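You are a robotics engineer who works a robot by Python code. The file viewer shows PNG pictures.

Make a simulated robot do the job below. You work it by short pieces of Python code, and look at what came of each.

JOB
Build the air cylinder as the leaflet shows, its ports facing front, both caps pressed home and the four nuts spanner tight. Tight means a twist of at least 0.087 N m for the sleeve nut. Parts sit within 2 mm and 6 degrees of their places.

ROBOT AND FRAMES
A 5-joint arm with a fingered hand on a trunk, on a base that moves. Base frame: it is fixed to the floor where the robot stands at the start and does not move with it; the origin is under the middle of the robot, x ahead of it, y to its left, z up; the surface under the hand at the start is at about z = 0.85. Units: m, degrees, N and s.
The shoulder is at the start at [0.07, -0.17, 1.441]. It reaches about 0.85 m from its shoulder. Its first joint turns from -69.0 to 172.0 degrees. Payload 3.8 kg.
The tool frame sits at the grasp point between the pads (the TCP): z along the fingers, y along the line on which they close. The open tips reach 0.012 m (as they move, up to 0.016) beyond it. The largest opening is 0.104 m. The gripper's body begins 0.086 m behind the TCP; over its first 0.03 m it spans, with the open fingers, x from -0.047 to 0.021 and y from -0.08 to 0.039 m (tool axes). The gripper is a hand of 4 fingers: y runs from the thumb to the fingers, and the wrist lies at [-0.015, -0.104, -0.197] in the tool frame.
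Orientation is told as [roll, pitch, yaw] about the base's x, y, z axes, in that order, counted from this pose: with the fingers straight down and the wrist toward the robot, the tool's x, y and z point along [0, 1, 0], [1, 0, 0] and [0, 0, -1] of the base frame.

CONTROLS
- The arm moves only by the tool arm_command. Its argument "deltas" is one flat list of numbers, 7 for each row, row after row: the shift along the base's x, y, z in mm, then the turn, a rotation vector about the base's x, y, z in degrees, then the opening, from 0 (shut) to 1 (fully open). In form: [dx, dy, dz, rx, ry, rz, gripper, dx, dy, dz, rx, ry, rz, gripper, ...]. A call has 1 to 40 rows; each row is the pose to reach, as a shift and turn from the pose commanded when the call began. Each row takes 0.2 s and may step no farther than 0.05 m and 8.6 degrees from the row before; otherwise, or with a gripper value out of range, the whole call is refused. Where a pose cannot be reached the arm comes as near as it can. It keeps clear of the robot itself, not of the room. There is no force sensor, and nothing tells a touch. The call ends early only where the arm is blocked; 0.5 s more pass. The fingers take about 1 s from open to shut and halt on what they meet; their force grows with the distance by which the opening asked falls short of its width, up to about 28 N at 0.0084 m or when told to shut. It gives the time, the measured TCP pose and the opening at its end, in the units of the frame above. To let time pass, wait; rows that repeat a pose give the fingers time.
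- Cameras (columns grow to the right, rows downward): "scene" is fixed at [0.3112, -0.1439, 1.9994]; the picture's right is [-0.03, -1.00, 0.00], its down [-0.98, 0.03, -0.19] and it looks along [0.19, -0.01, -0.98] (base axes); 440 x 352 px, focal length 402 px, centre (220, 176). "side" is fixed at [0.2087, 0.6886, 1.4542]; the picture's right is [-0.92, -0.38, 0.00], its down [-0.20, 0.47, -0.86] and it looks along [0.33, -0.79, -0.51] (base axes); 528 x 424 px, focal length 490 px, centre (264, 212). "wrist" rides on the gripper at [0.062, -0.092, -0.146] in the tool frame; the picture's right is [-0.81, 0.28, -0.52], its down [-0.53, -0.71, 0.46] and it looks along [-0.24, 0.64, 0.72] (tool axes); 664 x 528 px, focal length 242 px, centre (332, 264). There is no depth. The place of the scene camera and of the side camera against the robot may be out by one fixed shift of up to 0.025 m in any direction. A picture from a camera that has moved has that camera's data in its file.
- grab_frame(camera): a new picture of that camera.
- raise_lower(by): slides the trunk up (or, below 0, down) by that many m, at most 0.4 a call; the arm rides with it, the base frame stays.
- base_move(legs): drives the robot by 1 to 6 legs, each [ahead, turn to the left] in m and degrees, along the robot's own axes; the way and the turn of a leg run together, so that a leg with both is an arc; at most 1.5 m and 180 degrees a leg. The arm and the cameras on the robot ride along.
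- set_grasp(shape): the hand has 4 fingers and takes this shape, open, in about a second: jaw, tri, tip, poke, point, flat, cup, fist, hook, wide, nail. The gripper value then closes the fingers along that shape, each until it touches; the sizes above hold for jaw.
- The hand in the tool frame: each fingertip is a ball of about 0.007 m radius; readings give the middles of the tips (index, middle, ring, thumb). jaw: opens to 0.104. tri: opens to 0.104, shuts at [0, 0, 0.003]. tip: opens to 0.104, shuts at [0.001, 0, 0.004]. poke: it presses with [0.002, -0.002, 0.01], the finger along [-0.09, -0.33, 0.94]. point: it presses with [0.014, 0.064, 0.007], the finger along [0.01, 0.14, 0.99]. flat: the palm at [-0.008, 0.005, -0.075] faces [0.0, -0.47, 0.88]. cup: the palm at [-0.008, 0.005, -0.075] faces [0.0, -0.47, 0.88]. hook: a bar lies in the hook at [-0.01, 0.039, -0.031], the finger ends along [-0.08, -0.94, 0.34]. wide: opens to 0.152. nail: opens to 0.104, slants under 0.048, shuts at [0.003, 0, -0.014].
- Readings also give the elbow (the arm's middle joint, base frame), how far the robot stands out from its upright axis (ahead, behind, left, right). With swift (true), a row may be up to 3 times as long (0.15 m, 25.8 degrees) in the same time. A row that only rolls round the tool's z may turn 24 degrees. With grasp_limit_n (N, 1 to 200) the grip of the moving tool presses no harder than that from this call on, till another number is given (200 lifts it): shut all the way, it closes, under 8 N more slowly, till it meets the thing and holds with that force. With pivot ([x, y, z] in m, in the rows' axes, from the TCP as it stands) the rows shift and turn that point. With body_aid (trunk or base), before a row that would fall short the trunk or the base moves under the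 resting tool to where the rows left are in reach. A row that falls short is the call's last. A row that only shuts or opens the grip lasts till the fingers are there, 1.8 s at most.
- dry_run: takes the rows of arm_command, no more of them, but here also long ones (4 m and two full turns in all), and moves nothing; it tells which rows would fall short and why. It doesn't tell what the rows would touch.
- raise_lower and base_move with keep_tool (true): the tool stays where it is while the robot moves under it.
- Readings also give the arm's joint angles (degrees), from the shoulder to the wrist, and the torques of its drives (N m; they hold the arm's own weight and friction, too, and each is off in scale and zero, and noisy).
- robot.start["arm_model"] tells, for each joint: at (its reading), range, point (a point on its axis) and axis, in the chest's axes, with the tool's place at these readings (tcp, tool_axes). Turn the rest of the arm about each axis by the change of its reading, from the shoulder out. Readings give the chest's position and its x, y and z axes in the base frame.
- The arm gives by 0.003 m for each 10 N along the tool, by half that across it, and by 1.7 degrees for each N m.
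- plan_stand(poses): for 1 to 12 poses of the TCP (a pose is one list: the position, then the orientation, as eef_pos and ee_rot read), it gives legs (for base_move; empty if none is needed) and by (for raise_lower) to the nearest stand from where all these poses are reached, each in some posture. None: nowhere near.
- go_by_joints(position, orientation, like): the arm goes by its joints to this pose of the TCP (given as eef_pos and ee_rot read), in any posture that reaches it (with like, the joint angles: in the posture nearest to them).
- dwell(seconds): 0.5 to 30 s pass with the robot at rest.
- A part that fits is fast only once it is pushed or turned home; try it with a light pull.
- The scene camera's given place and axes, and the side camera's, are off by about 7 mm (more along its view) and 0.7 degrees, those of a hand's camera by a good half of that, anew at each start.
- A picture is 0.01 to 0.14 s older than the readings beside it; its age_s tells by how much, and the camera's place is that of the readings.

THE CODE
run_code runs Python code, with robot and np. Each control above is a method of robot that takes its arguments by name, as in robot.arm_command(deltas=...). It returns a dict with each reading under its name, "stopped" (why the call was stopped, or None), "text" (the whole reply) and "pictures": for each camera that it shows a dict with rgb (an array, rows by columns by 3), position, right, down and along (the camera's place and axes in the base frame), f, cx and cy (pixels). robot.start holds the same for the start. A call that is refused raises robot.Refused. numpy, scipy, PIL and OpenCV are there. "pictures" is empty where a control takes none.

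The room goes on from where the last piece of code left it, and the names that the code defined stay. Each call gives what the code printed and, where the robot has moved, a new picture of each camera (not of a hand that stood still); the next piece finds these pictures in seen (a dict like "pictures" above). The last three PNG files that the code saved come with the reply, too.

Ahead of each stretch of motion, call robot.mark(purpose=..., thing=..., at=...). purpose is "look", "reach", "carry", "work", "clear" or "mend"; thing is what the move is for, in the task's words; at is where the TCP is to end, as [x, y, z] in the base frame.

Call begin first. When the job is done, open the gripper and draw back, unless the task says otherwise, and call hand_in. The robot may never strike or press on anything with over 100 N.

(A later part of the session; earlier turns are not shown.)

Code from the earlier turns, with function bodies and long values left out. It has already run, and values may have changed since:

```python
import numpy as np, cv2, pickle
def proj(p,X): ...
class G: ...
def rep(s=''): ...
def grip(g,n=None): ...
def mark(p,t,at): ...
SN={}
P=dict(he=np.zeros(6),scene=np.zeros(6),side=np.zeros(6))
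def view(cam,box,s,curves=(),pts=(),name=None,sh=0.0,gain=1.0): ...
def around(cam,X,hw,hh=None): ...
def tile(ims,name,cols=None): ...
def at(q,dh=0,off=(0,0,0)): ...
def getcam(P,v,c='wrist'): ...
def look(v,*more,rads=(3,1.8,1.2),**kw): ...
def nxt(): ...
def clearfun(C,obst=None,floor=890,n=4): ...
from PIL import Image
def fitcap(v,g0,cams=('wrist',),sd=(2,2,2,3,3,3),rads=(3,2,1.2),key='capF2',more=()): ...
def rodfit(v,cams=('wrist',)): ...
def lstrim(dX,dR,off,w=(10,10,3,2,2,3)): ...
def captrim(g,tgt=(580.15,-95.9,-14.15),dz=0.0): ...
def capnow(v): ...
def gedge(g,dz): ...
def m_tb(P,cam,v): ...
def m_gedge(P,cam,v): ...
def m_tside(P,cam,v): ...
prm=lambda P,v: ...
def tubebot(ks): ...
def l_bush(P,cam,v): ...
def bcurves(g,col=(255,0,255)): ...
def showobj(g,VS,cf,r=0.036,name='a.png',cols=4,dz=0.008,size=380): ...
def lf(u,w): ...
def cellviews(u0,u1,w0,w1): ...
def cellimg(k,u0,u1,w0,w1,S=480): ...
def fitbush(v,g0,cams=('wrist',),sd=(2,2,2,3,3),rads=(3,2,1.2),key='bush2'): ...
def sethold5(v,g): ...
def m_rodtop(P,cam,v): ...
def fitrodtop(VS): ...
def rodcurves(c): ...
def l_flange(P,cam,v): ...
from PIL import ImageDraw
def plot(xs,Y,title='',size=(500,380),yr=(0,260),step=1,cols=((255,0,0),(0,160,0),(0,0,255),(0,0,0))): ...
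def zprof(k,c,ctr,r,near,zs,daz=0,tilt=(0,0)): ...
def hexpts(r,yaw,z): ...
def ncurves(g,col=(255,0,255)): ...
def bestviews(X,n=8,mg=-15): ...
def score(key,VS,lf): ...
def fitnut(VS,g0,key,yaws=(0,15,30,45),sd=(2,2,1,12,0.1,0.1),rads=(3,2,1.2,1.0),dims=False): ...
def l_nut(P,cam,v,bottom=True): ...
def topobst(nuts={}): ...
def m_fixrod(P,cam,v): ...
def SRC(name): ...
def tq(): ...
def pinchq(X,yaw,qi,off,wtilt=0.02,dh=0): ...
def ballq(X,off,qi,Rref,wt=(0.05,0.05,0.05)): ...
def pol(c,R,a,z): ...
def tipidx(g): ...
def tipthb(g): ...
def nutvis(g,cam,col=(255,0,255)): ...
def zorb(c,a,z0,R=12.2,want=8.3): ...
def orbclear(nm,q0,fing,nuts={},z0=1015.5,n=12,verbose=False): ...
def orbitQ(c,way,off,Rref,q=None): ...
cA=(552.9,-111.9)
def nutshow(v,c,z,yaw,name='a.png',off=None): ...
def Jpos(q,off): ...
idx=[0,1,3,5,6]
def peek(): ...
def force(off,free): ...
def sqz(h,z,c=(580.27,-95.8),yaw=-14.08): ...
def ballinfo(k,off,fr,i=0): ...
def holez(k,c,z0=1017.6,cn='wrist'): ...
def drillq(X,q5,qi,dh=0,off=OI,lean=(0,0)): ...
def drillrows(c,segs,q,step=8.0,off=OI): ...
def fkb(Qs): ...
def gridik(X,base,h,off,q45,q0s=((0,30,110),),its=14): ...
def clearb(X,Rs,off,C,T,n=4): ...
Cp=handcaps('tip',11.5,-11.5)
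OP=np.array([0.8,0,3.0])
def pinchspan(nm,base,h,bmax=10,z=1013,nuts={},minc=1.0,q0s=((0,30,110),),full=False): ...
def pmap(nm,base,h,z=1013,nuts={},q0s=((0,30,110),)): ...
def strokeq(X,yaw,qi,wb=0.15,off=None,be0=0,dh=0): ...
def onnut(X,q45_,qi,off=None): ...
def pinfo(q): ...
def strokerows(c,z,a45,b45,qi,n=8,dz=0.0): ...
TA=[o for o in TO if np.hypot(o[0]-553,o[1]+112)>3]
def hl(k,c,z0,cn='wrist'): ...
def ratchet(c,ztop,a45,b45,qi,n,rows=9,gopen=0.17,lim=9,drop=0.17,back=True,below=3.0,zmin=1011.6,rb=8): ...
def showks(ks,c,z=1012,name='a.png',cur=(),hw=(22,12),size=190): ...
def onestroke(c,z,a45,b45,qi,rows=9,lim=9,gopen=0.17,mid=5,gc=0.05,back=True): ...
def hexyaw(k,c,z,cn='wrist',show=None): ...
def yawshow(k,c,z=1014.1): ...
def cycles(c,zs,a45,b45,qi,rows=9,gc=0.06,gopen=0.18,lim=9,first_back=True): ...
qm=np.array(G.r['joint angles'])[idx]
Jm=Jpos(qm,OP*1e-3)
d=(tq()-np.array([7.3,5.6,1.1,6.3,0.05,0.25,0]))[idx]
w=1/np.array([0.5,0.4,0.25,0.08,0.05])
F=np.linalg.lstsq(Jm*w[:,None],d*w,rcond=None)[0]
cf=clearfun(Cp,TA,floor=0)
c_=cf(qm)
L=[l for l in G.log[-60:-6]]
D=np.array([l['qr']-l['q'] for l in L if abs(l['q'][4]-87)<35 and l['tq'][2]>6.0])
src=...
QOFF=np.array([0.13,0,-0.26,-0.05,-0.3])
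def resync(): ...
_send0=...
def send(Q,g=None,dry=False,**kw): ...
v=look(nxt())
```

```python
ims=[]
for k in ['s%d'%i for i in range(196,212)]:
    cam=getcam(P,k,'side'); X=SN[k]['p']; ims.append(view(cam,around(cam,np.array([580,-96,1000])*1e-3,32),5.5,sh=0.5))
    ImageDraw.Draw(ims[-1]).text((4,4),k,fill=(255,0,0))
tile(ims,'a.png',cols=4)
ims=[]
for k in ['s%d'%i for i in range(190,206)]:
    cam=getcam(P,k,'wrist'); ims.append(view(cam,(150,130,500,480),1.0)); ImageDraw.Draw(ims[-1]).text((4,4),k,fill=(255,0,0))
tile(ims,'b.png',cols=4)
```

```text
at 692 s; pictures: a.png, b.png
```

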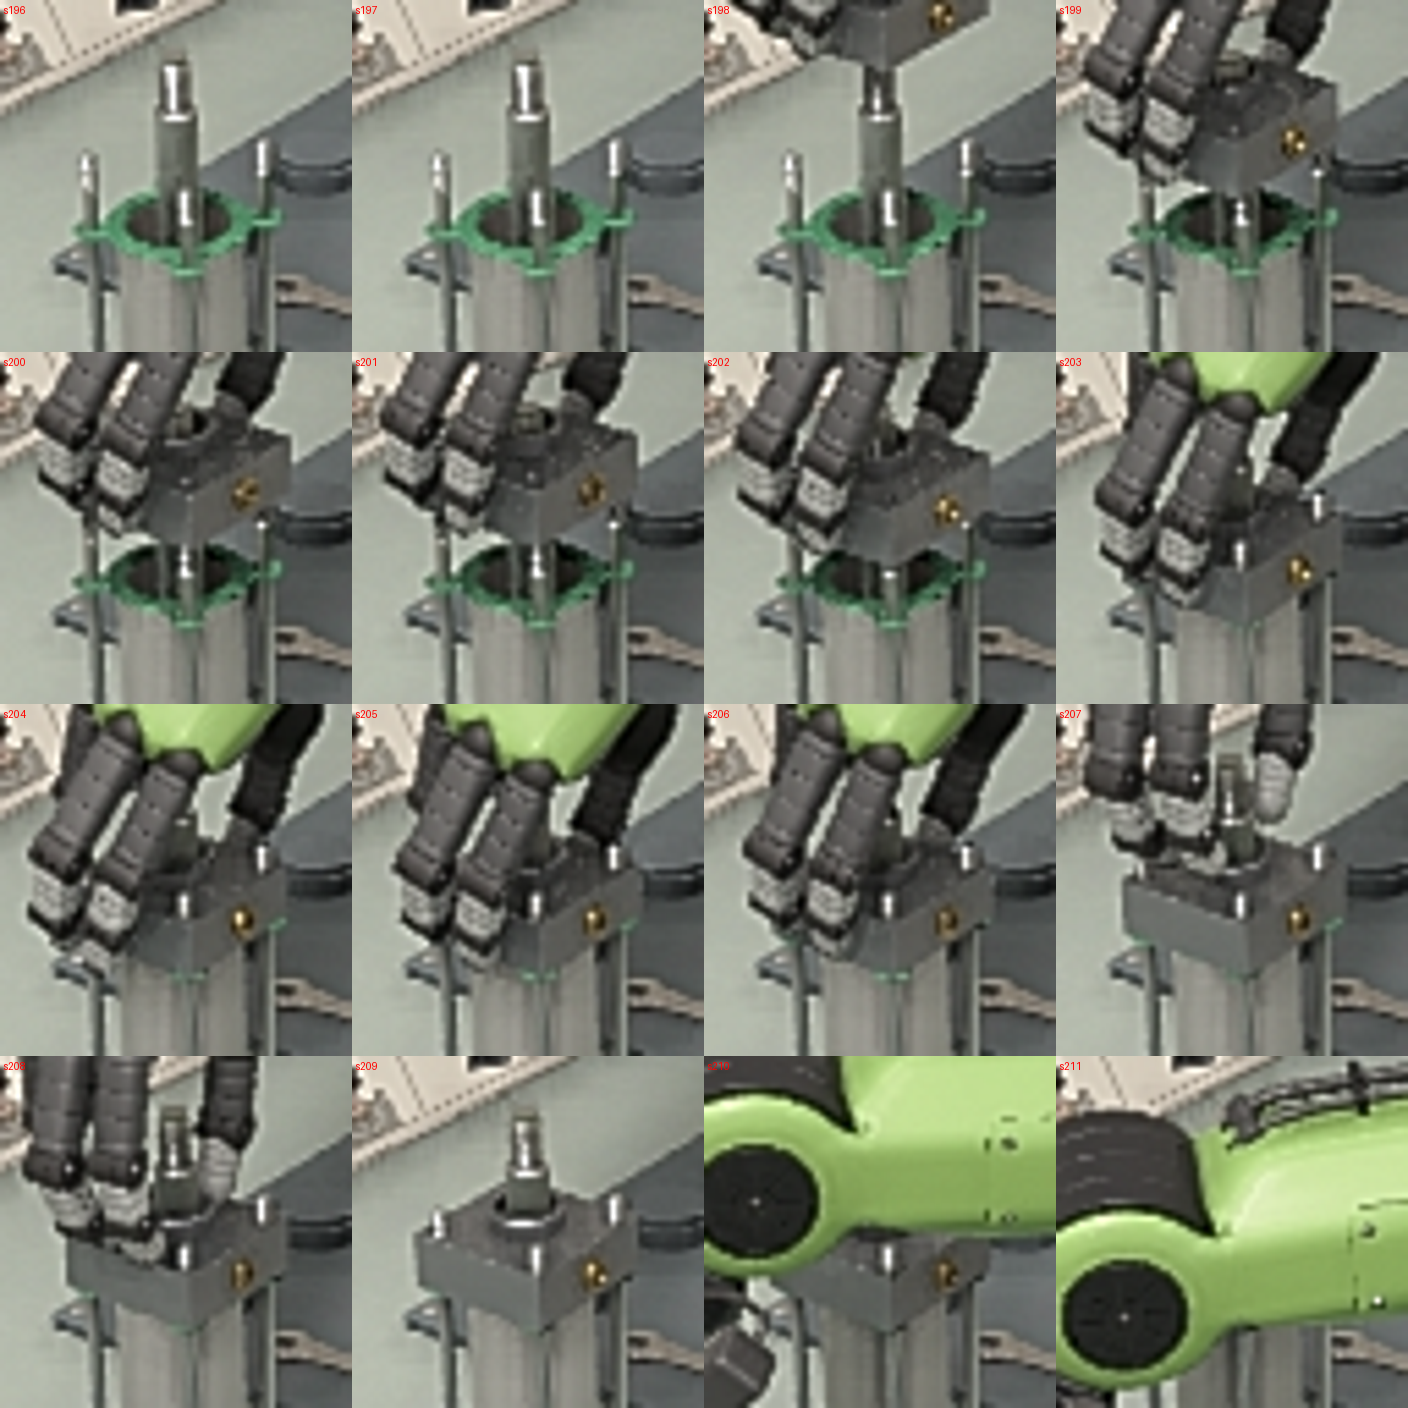

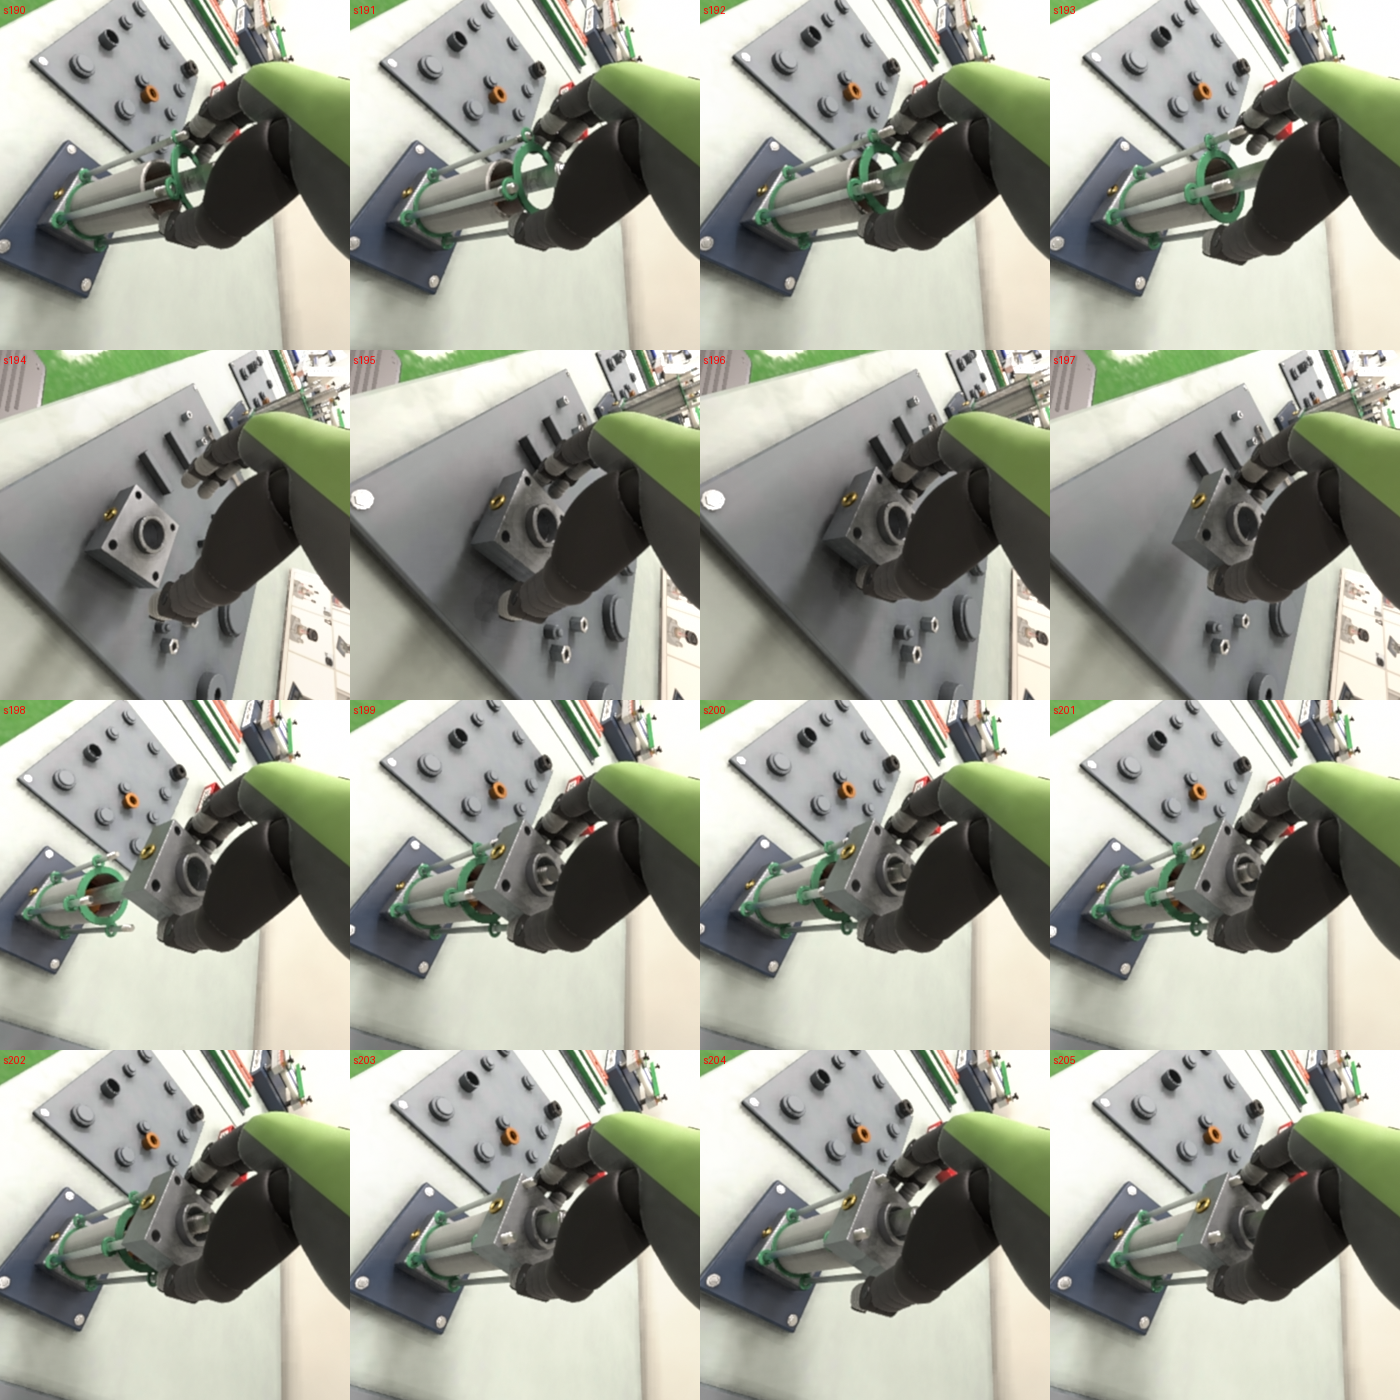

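```python
ims=[]
for k in ['s%d'%i for i in range(143,168)]:
    cam=getcam(P,k,'side'); ims.append(view(cam,around(cam,np.array([580,-96,945])*1e-3,26),5.5,sh=0.5))
    ImageDraw.Draw(ims[-1]).text((4,4),k,fill=(255,0,0))
tile(ims,'a.png',cols=5)
for i,l in enumerate(G.log):
    if l['tq'][2]<3.0 and np.hypot(l['p'][0]-0.58,l['p'][1]+0.096)<0.07: print(i,l['t'],np.round(l['p'],3),l['tq'],l['shape'],l['w'])
```

```text
26 41.0 [ 0.579 -0.098  1.058] [14.98  6.14 -1.32  0.31 -0.03] tri 0.0463
27 42.0 [ 0.581 -0.098  1.025] [13.68  6.09 -0.69  0.15 -0.02] tri 0.0463
28 42.7 [ 0.58  -0.098  1.026] [14.97  6.71 -0.83  0.3  -0.02] tri 0.0463
29 43.6 [ 0.579 -0.099  1.012] [13.49  6.3  -0.56  0.17 -0.05] tri 0.0463
30 44.2 [ 0.58  -0.097  1.014] [14.67  7.04 -0.91  0.35  0.07] tri 0.0463
31 44.8 [ 0.579 -0.097  1.008] [13.57  6.88 -0.46  0.17 -0.05] tri 0.0463
32 45.7 [ 0.578 -0.098  0.99 ] [13.26  6.38 -0.56  0.18 -0.03] tri 0.0463
33 46.9 [ 0.578 -0.098  0.99 ] [14.43  6.79 -0.92  0.27  0.02] tri 0.0694
34 47.9 [ 0.58  -0.096  1.008] [15.03  7.32 -0.6   0.33  0.11] tri 0.0698
35 49.3 [ 0.58  -0.096  1.008] [14.09  6.97 -0.86  0.24  0.03] tri 0.0359
36 50.1 [ 0.581 -0.096  0.988] [15.05  7.45 -0.29  0.2   0.08] tri 0.036
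37 51.4 [ 0.58  -0.096  1.05 ] [13.31  6.51 -0.52  0.25 -0.01] tri 0.036
38 52.3 [ 0.58  -0.096  1.051] [14.46  7.15 -0.54  0.25 -0.01] tip 0.1027
49 69.1 [ 0.579 -0.096  0.985] [7.49 6.84 2.56 0.17 0.  ] tip 0.0315
50 71.2 [ 0.576 -0.097  0.983] [8.15 7.39 2.88 0.17 0.02] tip 0.0453
74 108.2 [ 0.587 -0.107  1.035] [-2.25 10.1   0.67  0.67 -0.04] tri 0.0227
75 110.1 [ 0.587 -0.107  0.914] [-2.94  9.63  1.36  0.57 -0.11] tri 0.0227
76 111.2 [ 0.584 -0.101  0.914] [-3.74  9.86  1.85  0.75 -0.05] tri 0.0227
77 112.0 [ 0.584 -0.1    0.909] [-4.05  9.89  1.25  0.98  0.  ] tri 0.023
78 112.5 [ 0.584 -0.102  0.909] [-2.51  9.33  0.93  0.86 -0.1 ] tri 0.023
79 113.8 [ 0.584 -0.103  0.909] [-3.26  9.23  1.23  0.99 -0.04] tri 0.0311
80 115.1 [ 0.587 -0.112  0.912] [-2.03 10.11  0.79  0.68 -0.03] tri 0.033
81 117.3 [ 0.588 -0.115  1.048] [-1.88 10.5   0.5   0.76  0.03] tri 0.0336
230 359.1 [ 0.582 -0.097  1.14 ] [14.95  7.56 -1.46  0.26  0.08] tri 0.0399
231 360.9 [ 0.582 -0.096  1.034] [13.45  7.56 -0.95  0.08 -0.02] tri 0.0403
232 361.5 [ 0.582 -0.097  1.03 ] [14.84  8.19 -1.05  0.08  0.09] tri 0.0403
233 362.3 [ 0.582 -0.096  1.022] [14.04  7.62 -1.25  0.12  0.01] tri 0.0397
234 362.7 [ 0.579 -0.096  1.021] [14.89  7.29 -0.86  0.14  0.02] tri 0.0397
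235 363.4 [ 0.581 -0.096  1.01 ] [15.13  8.16 -1.44  0.23  0.06] tri 0.0397
236 364.4 [ 0.581 -0.096  0.986] [13.63  7.28 -1.03  0.1   0.  ] tri 0.0397
237 366.5 [ 0.582 -0.097  0.984] [13.18  7.53 -1.07  0.17  0.01] tri 0.0513
238 367.4 [ 0.58  -0.098  0.994] [14.17  8.28 -1.27  0.19  0.09] tri 0.0513
239 368.4 [ 0.58  -0.097  1.025] [14.44  8.08 -1.67  0.24  0.09] tri 0.0513
252 391.6 [ 0.58  -0.095  1.052] [9.55 8.56 0.68 0.09 0.09] tri 0.0475
253 392.2 [ 0.581 -0.095  1.052] [10.13  8.86  0.71  0.07  0.06] tri 0.0475
254 393.4 [ 0.581 -0.096  1.013] [10.48  8.45  1.17  0.    0.1 ] tri 0.0475
255 394.2 [ 0.581 -0.096  1.004] [10.31  7.87  0.6   0.09 -0.04] tri 0.0465
256 394.9 [ 0.581 -0.094  1.005] [10.28  9.09  1.34  0.05  0.  ] tri 0.0454
257 395.7 [ 0.582 -0.096  0.996] [ 8.6   8.68  0.84  0.14 -0.01] tri 0.0423
258 396.4 [ 0.581 -0.098  0.993] [9.07 8.22 1.46 0.13 0.1 ] tri 0.0471
259 397.2 [ 0.58  -0.097  1.003] [9.72 9.15 1.5  0.03 0.11] tri 0.047
260 397.7 [ 0.583 -0.096  1.004] [10.08  8.97  0.71  0.18  0.1 ] tri 0.0474
261 398.6 [ 0.584 -0.095  0.99 ] [ 9.31  8.12  1.09  0.19 -0.03] tri 0.0468
262 399.4 [ 0.584 -0.096  0.989] [9.64 8.48 1.21 0.09 0.04] tri 0.0676
263 400.9 [ 0.582 -0.096  1.072] [10.25  9.11  1.58  0.01  0.13] tri 0.0675
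268 412.2 [ 0.587 -0.097  1.074] [12.63  8.35 -0.03  0.08  0.05] tri 0.0491
269 413.4 [ 0.588 -0.096  1.026] [11.94  7.56  0.19  0.04 -0.01] tri 0.0492
270 413.9 [ 0.586 -0.098  1.025] [11.67  8.04  0.22  0.1   0.02] tri 0.049
271 414.6 [ 0.588 -0.096  1.026] [11.79  7.73  0.46  0.    0.03] tri 0.049
272 415.4 [ 0.586 -0.096  1.024] [12.21  7.62  0.63  0.04  0.03] tri 0.049
273 416.0 [ 0.586 -0.096  1.017] [13.23  8.69  0.84 -0.02  0.1 ] tri 0.049
274 417.0 [ 0.586 -0.095  0.997] [ 8.66  7.51 -0.47 -0.06  0.  ] tri 0.045
275 418.0 [ 0.586 -0.097  0.993] [11.1   7.29  0.37 -0.01  0.03] tri 0.0736
276 418.9 [ 0.586 -0.096  0.993] [ 8.3   7.66 -0.61 -0.24 -0.06] tri 0.0532
277 419.8 [ 0.585 -0.095  0.99 ] [ 5.93  7.07 -0.36 -0.14 -0.06] tri 0.0468
278 420.6 [ 0.585 -0.094  0.996] [ 7.15  7.42 -1.2  -0.34 -0.09] tri 0.0471
279 421.8 [ 0.587 -0.097  0.994] [11.9   8.25  0.75  0.02  0.01] tri 0.0665
280 422.9 [ 0.587 -0.097  1.019] [12.13  8.46  0.4  -0.03  0.11] tri 0.0666
281 424.4 [ 0.581 -0.096  1.025] [14.36  7.52 -0.81  0.06 -0.02] tri 0.0311
282 425.4 [ 0.583 -0.09   1.013] [ 0.75  4.88 -0.68 -0.5  -0.33] tri 0.0339
283 427.0 [ 0.582 -0.094  1.096] [12.75  7.94 -1.48  0.2  -0.03] tri 0.0304
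292 443.3 [ 0.58  -0.094  1.024] [ 2.3   3.19  2.37 -0.41 -0.04] tri 0.0152
at 692 s; pictures: a.png
```

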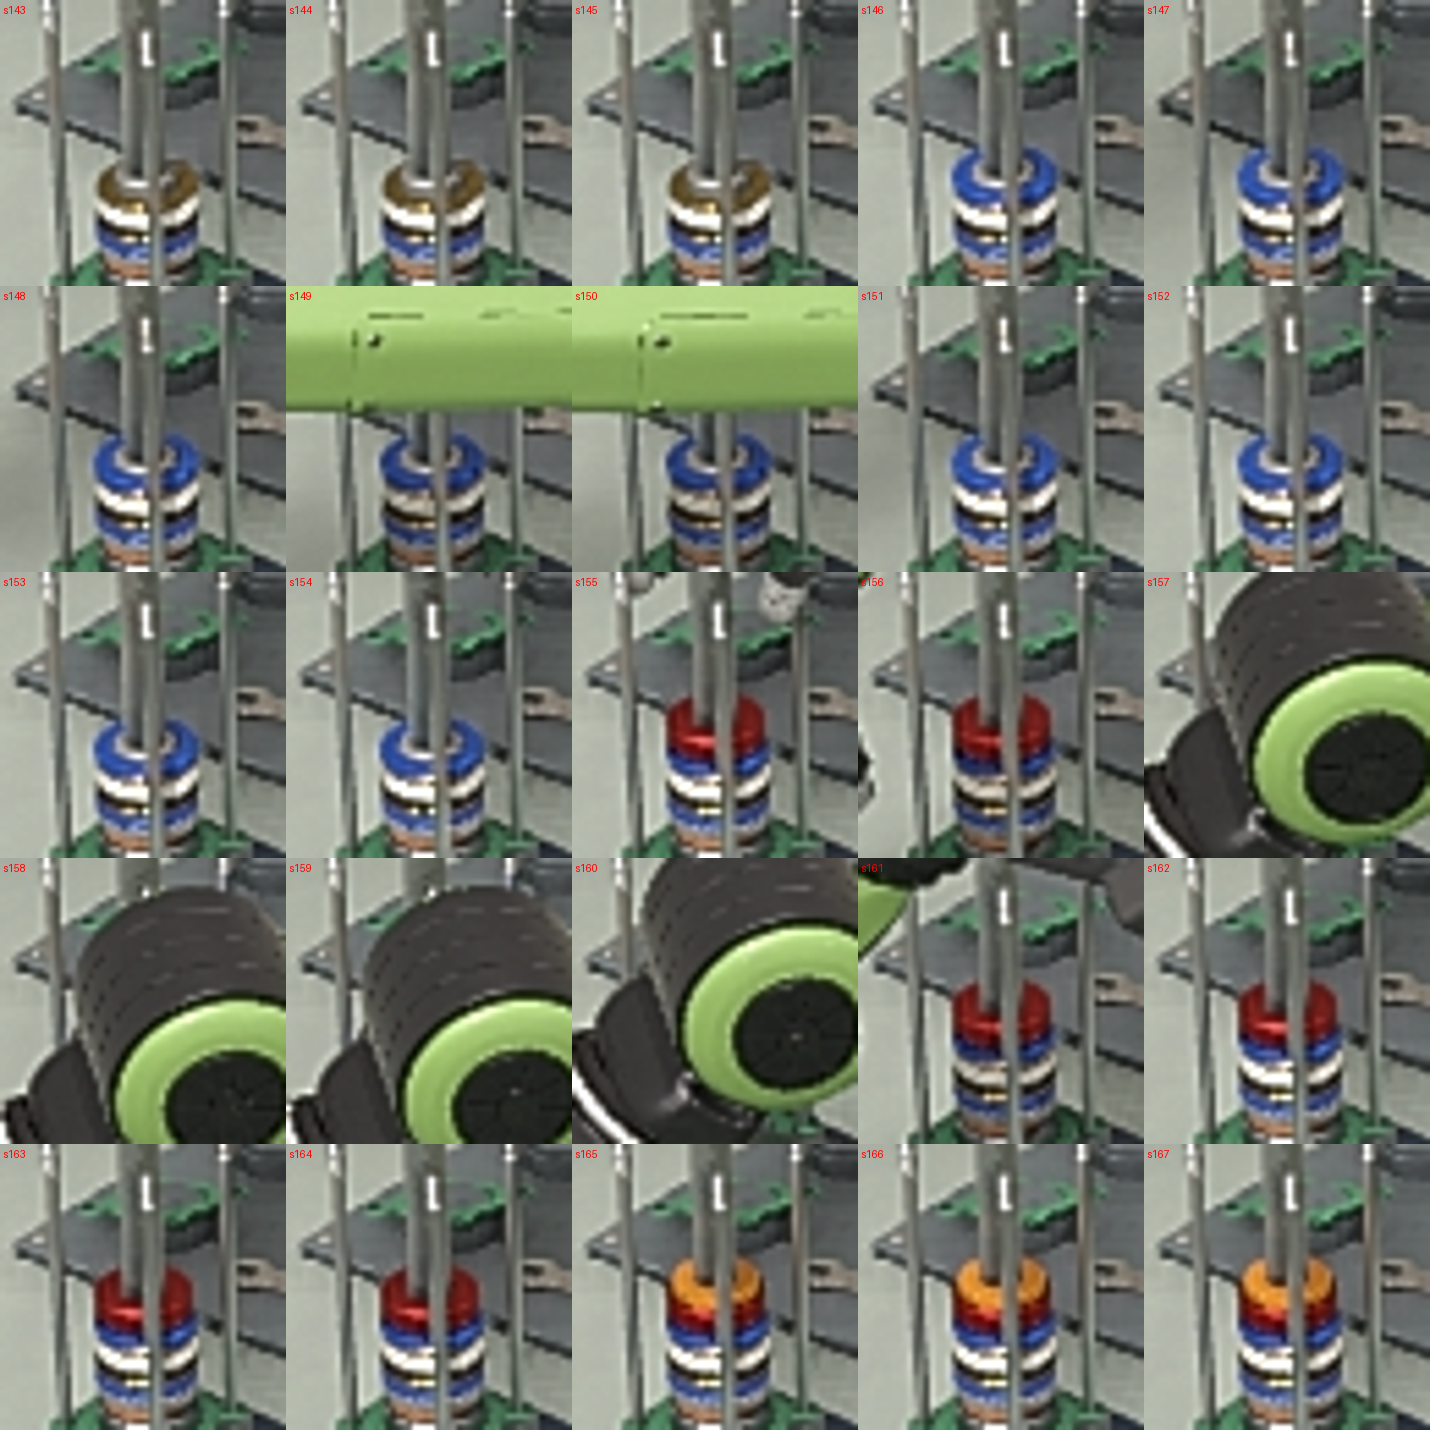

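```python
def logidx(k):
    return int(np.argmin([np.linalg.norm(l['p']-SN[k]['p']) for l in G.log]))
print({k:logidx(k) for k in ['s%d'%i for i in range(146,169)]})
for i in range(logidx('s147'),logidx('s167')+2):
    l=G.log[i]; print(i,l['t'],np.round(l['p']*1e3),l['tq'],l['shape'],l['w'])
ims=[]
for k in ['s154','s155','s156','s161','s162','s163','s164','s165','s166']:
    cam=getcam(P,k,'wrist'); X=np.array([580,-96,930])*1e-3; d=(X-cam['position'])@cam['along']; h=int(cam['f']*0.04/max(d,0.05)); ims.append(view(cam,around(cam,X,h),220/h,sh=0.5)); ImageDraw.Draw(ims[-1]).text((4,4),k,fill=(255,0,0))
tile(ims,'a.png',cols=3)
```

```text
{'s146': 198, 's147': 200, 's148': 201, 's149': 202, 's150': 203, 's151': 204, 's152': 205, 's153': 206, 's154': 207, 's155': 209, 's156': 211, 's157': 213, 's158': 214, 's159': 215, 's160': 216, 's161': 217, 's162': 218, 's163': 219, 's164': 220, 's165': 221, 's166': 224, 's167': 225, 's168': 226}
200 309.1 [ 697.  112. 1004.] [19.2   3.12  8.74  0.53  0.09] tri 0.0971
201 312.8 [701. 111. 965.] [18.44  3.33  7.92  0.6   0.08] tri 0.0521
202 314.4 [701. 111. 874.] [18.16  3.05  8.89  0.49  0.06] tri 0.0471
203 315.7 [700. 111. 874.] [19.01  3.31  8.29  0.48 -0.01] tri 0.0317
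204 317.6 [701. 113. 986.] [18.3   3.29  8.47  0.47  0.06] tri 0.0316
205 320.1 [ 579.  -96. 1063.] [ 8.2   7.23  6.18  0.26 -0.05] tri 0.0328
206 321.1 [ 582.  -97. 1034.] [ 6.    7.41  6.72  0.36 -0.02] tri 0.0328
207 322.2 [ 580.  -98. 1024.] [5.5  8.25 6.59 0.4  0.08] tri 0.0326
208 323.2 [ 582.  -98. 1002.] [4.73 7.78 6.85 0.29 0.1 ] tri 0.0327
209 324.5 [ 582.  -98. 1003.] [5.62 7.33 7.06 0.31 0.  ] tri 0.0399
210 327.8 [ 588.  119. 1016.] [12.42  0.8   8.77  0.66  0.05] tri 0.0396
211 328.7 [ 588.  119. 1016.] [12.93  1.53  7.89  0.62  0.01] nail 0.1018
212 329.8 [587. 118. 992.] [11.95  1.42  8.56  0.6   0.08] nail 0.0443
213 331.8 [587. 120. 870.] [12.52  1.7   8.02  0.66  0.02] nail 0.0411
214 332.7 [588. 120. 853.] [10.3   1.03  7.05  0.41  0.05] nail 0.0411
215 334.2 [587. 118. 853.] [10.31  0.87  6.34  0.17  0.08] nail 0.0268
216 335.2 [587. 118. 876.] [12.77  0.91  8.72  0.49  0.04] nail 0.026
217 337.2 [587. 119. 991.] [12.67  0.93  8.85  0.53  0.04] nail 0.026
218 339.3 [ 584. -100. 1054.] [ 6.49  7.52  6.25  0.32 -0.03] nail 0.026
219 340.6 [ 582.  -99. 1024.] [6.   7.1  7.17 0.44 0.01] nail 0.026
220 341.6 [ 582.  -99. 1018.] [4.29 6.85 6.61 0.42 0.04] nail 0.026
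221 343.5 [ 584.  -98. 1051.] [5.8  7.49 6.41 0.37 0.08] nail 0.036
222 346.8 [ 651. -390. 1044.] [ 3.13 10.81 -2.83  0.05 -0.01] nail 0.036
223 348.4 [ 616. -447. 1043.] [ 2.88  9.96 -3.11  0.08 -0.01] nail 0.036
224 349.3 [ 615. -446. 1043.] [ 3.17 10.49 -3.4   0.12  0.05] tri 0.0939
225 350.4 [ 618. -446. 1034.] [ 3.36 10.59 -3.21  0.13 -0.02] tri 0.0611
226 351.9 [ 618. -444.  952.] [ 3.51  9.91 -2.8  -0.02 -0.02] tri 0.0601
at 692 s; pictures: a.png
```

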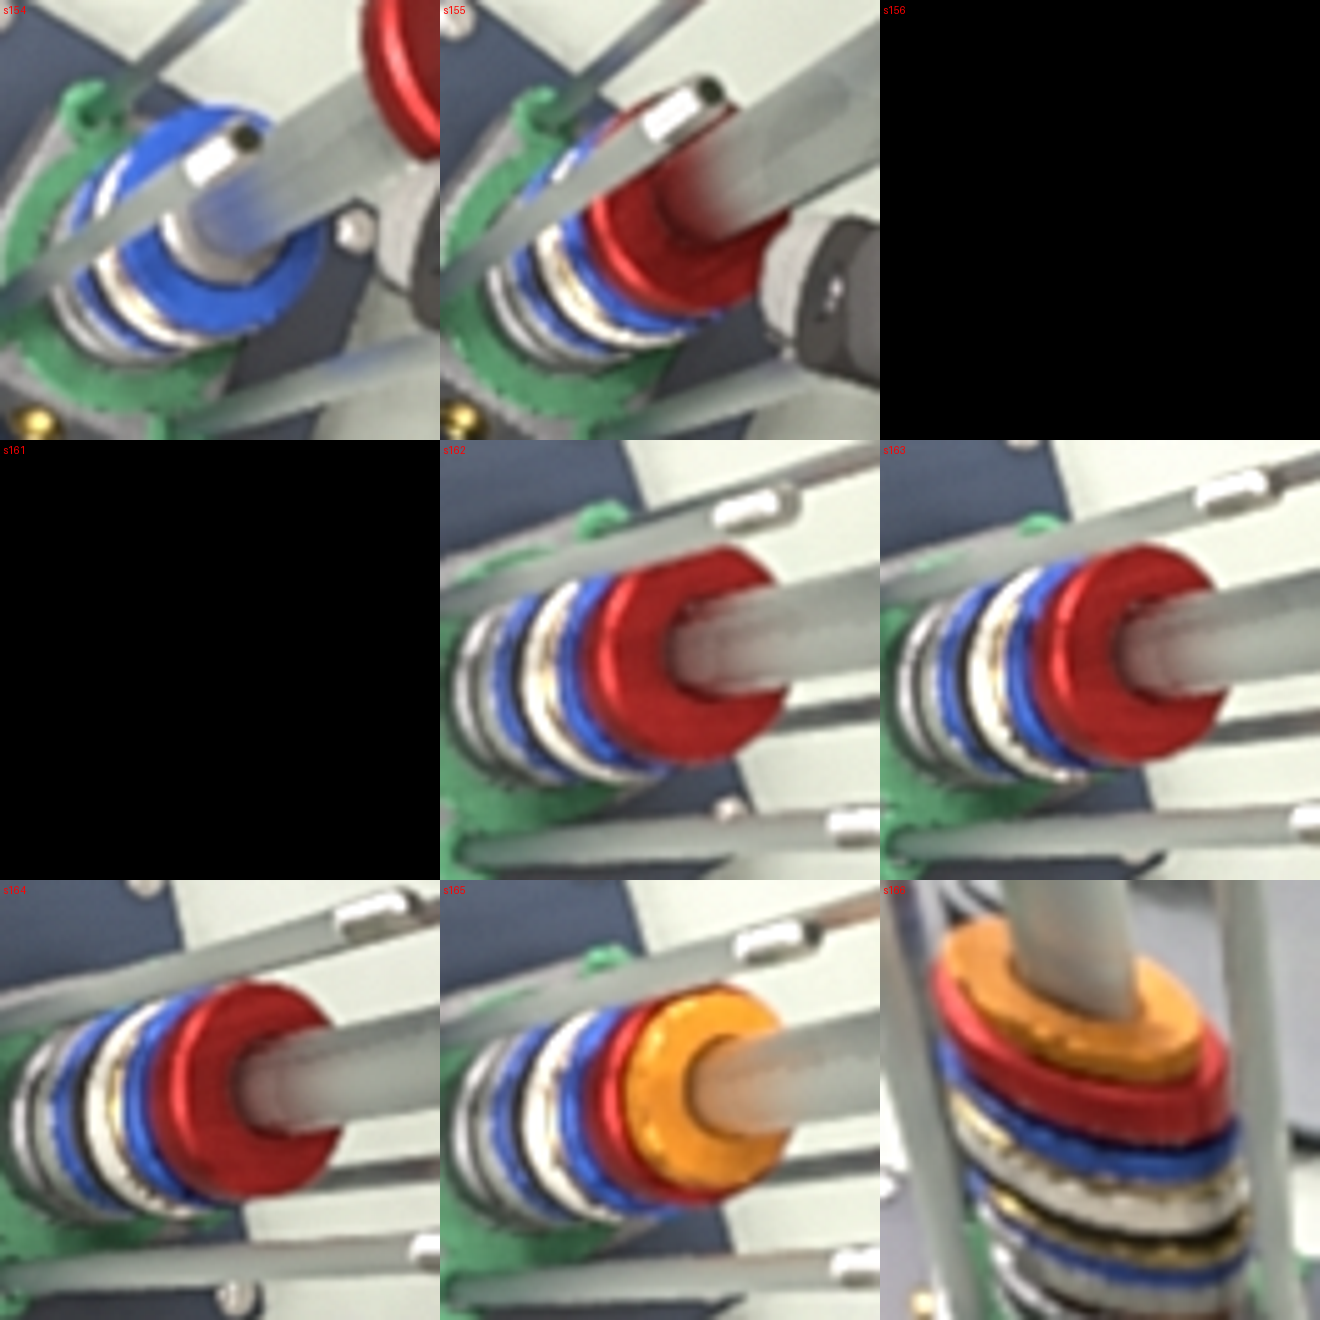

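```python
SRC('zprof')
ims=[]
for k in ['s166','s167']:
    cam=getcam(P,k,'wrist'); X=np.array([580,-96,925])*1e-3; d=(X-cam['position'])@cam['along']; h=int(cam['f']*0.036/max(d,0.05)); print(k,cam['position'],d,h); ims.append(view(cam,around(cam,X,h),380/h,sh=0.6))
tile(ims,'a.png')
ims=[]
for k in ['s148','s150','s151','s152','s153','s154']:
    cam=getcam(P,k,'wrist'); X=np.array([700.3,111.7,873])*1e-3 if k in('s148','s149') else SN[k]['p']; d=(X-cam['position'])@cam['along']; h=int(cam['f']*0.036/max(d,0.05)); ims.append(view(cam,around(cam,X,h),230/h,sh=0.6))
tile(ims,'b.png',cols=3)
```

```text
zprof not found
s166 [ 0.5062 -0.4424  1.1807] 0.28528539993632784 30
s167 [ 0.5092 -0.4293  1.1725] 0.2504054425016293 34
at 692 s; pictures: a.png, b.png
```

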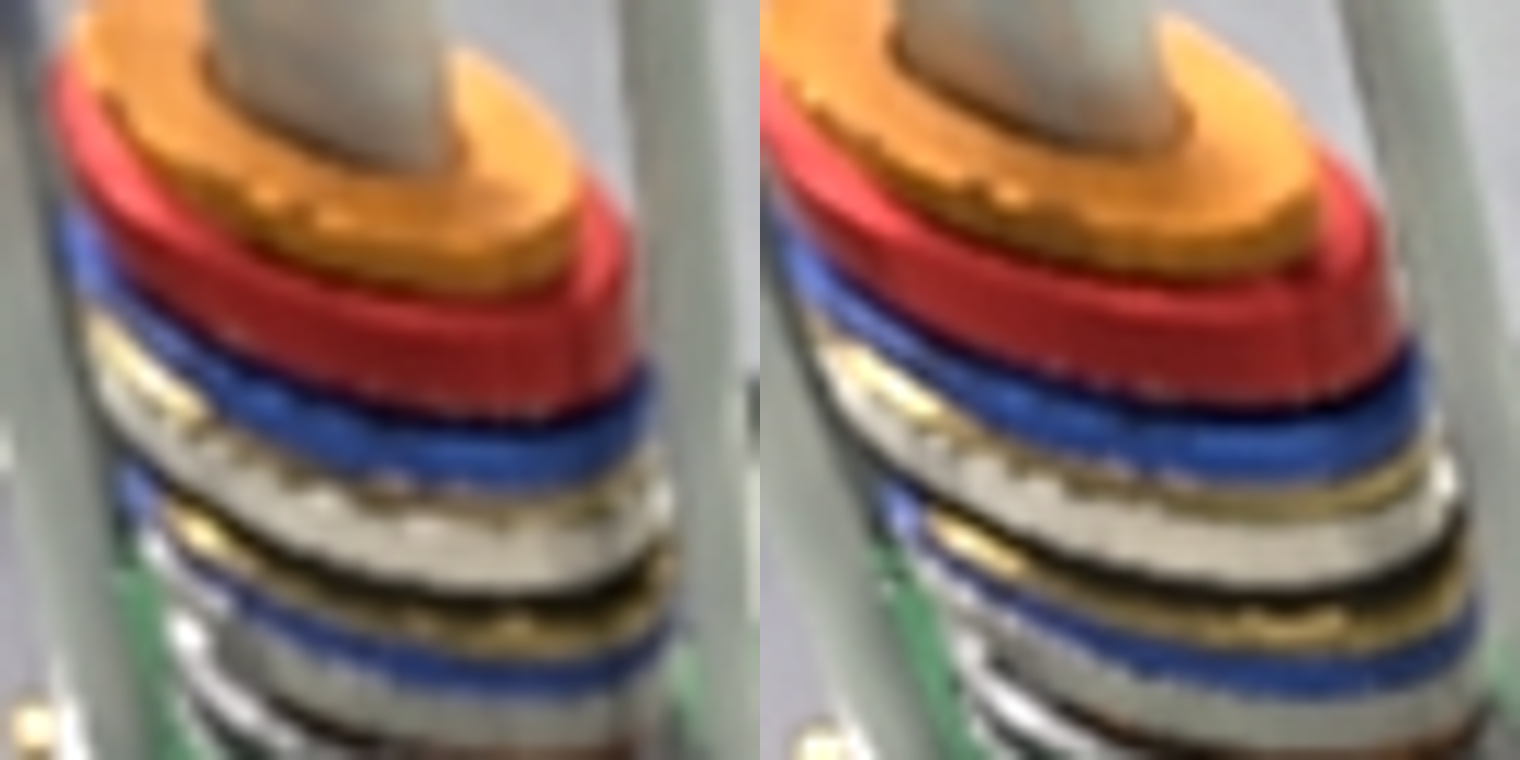

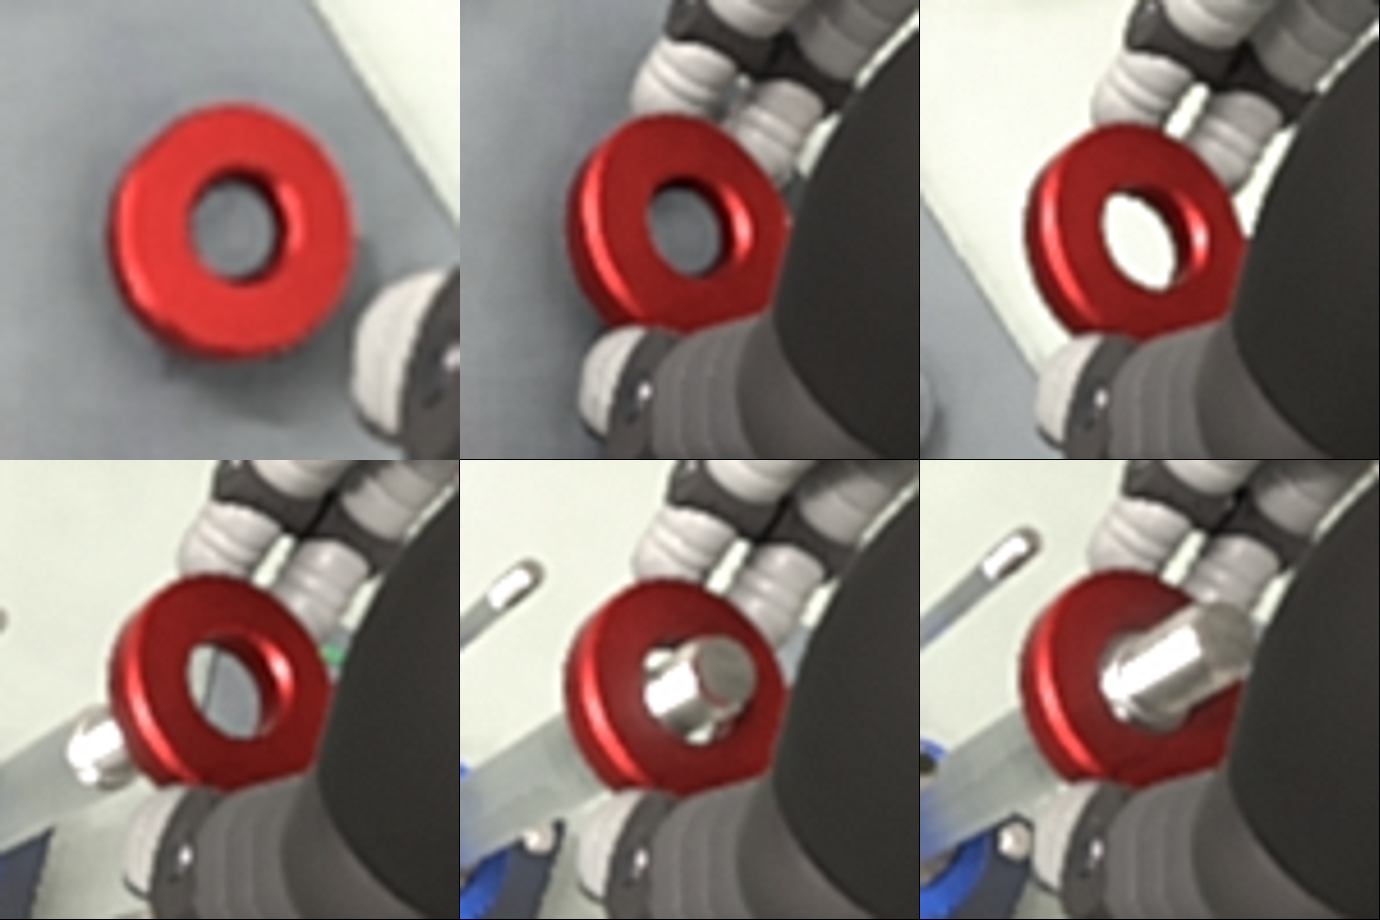

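```python
def unwrap(k,cn,r=19.0,ctr=(580.3,-96.0),z0=898,z1=948,daz=50,res=14):
    cam=getcam(P,k,cn); c=cam['position']*1e3; a0=np.arctan2(c[1]-ctr[1],c[0]-ctr[0]); A=a0+np.radians(np.linspace(-daz,daz,150)); Z=np.arange(z1,z0,-1/res)
    X=np.stack([np.broadcast_to(ctr[0]+r*np.cos(A),(len(Z),150)),np.broadcast_to(ctr[1]+r*np.sin(A),(len(Z),150)),np.broadcast_to(Z[:,None],(len(Z),150))],-1)
    u=(proj(cam,X.reshape(-1,3)*1e-3)-0.5).reshape(len(Z),150,2).astype(np.float32); im=Image.fromarray(cv2.remap(cam['rgb'],u[...,0],u[...,1],cv2.INTER_CUBIC)); d=ImageDraw.Draw(im)
    for z in range(z0+2,z1,2): d.line([(0,(z1-z)*res),(12 if z%10 else 30,(z1-z)*res)],fill=(255,0,255))
    for z in range(900,z1,10): d.text((32,(z1-z)*res-5),str(z),fill=(255,0,255))
    d.text((60,2),k+' %.0f'%np.degrees(np.arctan2(c[2]-930,np.hypot(c[0]-ctr[0],c[1]-ctr[1]))),fill=(0,0,0)); return im
tile([unwrap(k,c) for k,c in [('s147','side'),('s156','side'),('s163','side'),('s146','wrist'),('s153','wrist'),('s154','wrist'),('s155','wrist'),('s163','wrist'),('s166','wrist'),('s167','wrist')]],'a.png',cols=10)
```

```text
at 692 s; pictures: a.png
```

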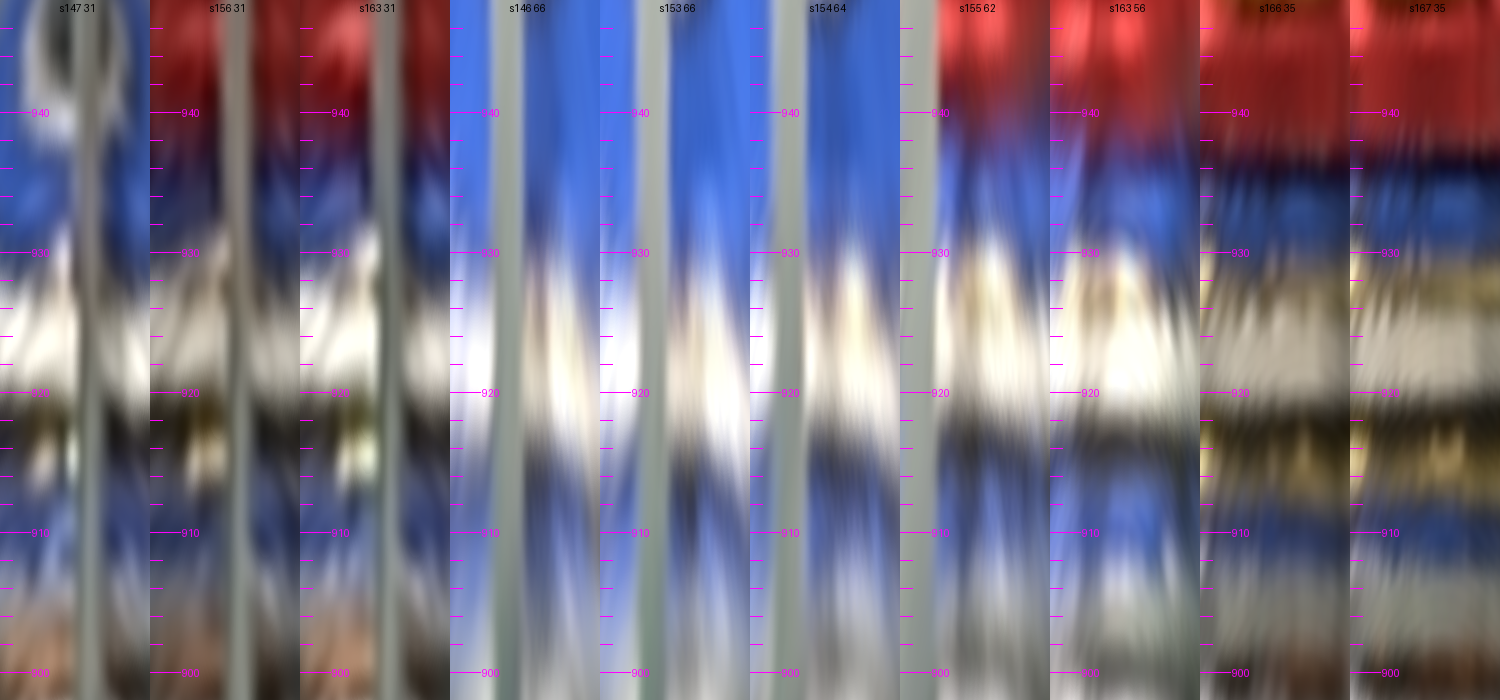

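```python
ks=['s209','s218','s222','s226','s243','s256','s262','s269','s277','s278','s280','s282']
cam=getcam(P,'s282','side'); u=proj(cam,np.array([580,-96,992])*1e-3); box=(int(u[0])-24,int(u[1])-18,int(u[0])+24,int(u[1])+18); ims=[]
for k in ks:
    a=getcam(P,k,'side')['rgb']; im=Image.fromarray(a).crop(box).resize((48*8,36*8),Image.NEAREST); ImageDraw.Draw(im).text((4,4),k,fill=(255,0,0)); ims.append(im)
tile(ims,'a.png',cols=4)
```

```text
at 692 s; pictures: a.png
```

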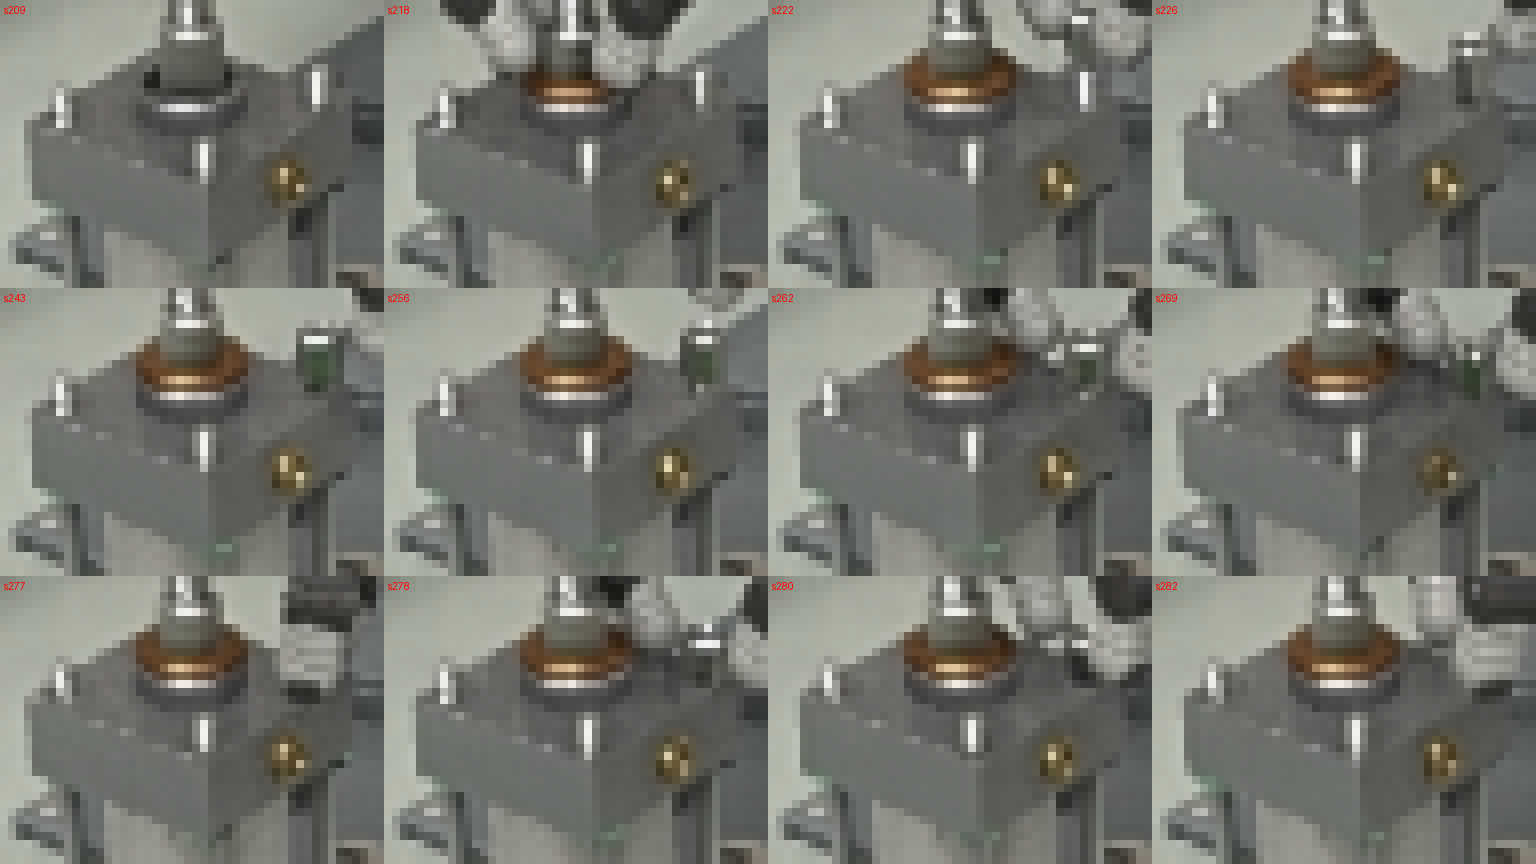

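```python
out=[]
for i in range(60,147):
    k='s%d'%i
    try: cam=getcam(P,k,'wrist')
    except Exception: continue
    X=np.array([580.3,-96,925])*1e-3; u=proj(cam,X); c=cam['position']-X
    if -c@cam['along']>0.05 and 10<u[0]<654 and 10<u[1]<518 and not (u[0]>345 and u[1]>185): out.append((k,round(np.degrees(np.arctan2(c[2],np.hypot(*c[:2])))),round(np.linalg.norm(c)*1e3)))
print(out)
ks=[o[0] for o in out if o[1]<60][:30]; ims=[]
for k in ks:
    cam=getcam(P,k,'wrist'); X=np.array([580,-96,922])*1e-3; d=(X-cam['position'])@cam['along']; h=int(cam['f']*0.036/max(d,0.05)); ims.append(view(cam,around(cam,X,h),120/h,sh=0.6)); ImageDraw.Draw(ims[-1]).text((4,4),k,fill=(255,0,0))
tile(ims,'a.png',cols=6)
```

```text
[('s60', 74, 376), ('s61', 74, 376), ('s62', 66, 274), ('s63', 64, 259), ('s64', 73, 379), ('s69', 68, 298), ('s70', 62, 233), ('s71', 62, 235), ('s72', 62, 235), ('s77', 69, 299), ('s78', 63, 239), ('s79', 63, 239), ('s84', 69, 300), ('s85', 62, 237), ('s86', 63, 238), ('s87', 63, 238), ('s88', 69, 307), ('s89', 37, 282), ('s90', 21, 240), ('s91', 22, 234), ('s92', 19, 232), ('s93', 19, 234), ('s94', 58, 253), ('s95', 37, 165), ('s96', 37, 163), ('s97', 38, 166), ('s98', 39, 167), ('s99', 36, 161), ('s100', 37, 163), ('s101', 37, 166), ('s113', 68, 286), ('s114', 66, 264), ('s115', 66, 265), ('s116', 66, 265), ('s117', 66, 265), ('s118', 66, 265), ('s119', 66, 264), ('s120', 67, 246), ('s129', 69, 300), ('s130', 63, 238), ('s131', 63, 236), ('s132', 63, 236), ('s133', 63, 236), ('s134', 60, 206), ('s143', 68, 285), ('s144', 66, 264), ('s145', 67, 265), ('s146', 67, 264)]
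at 692 s; pictures: a.png
```

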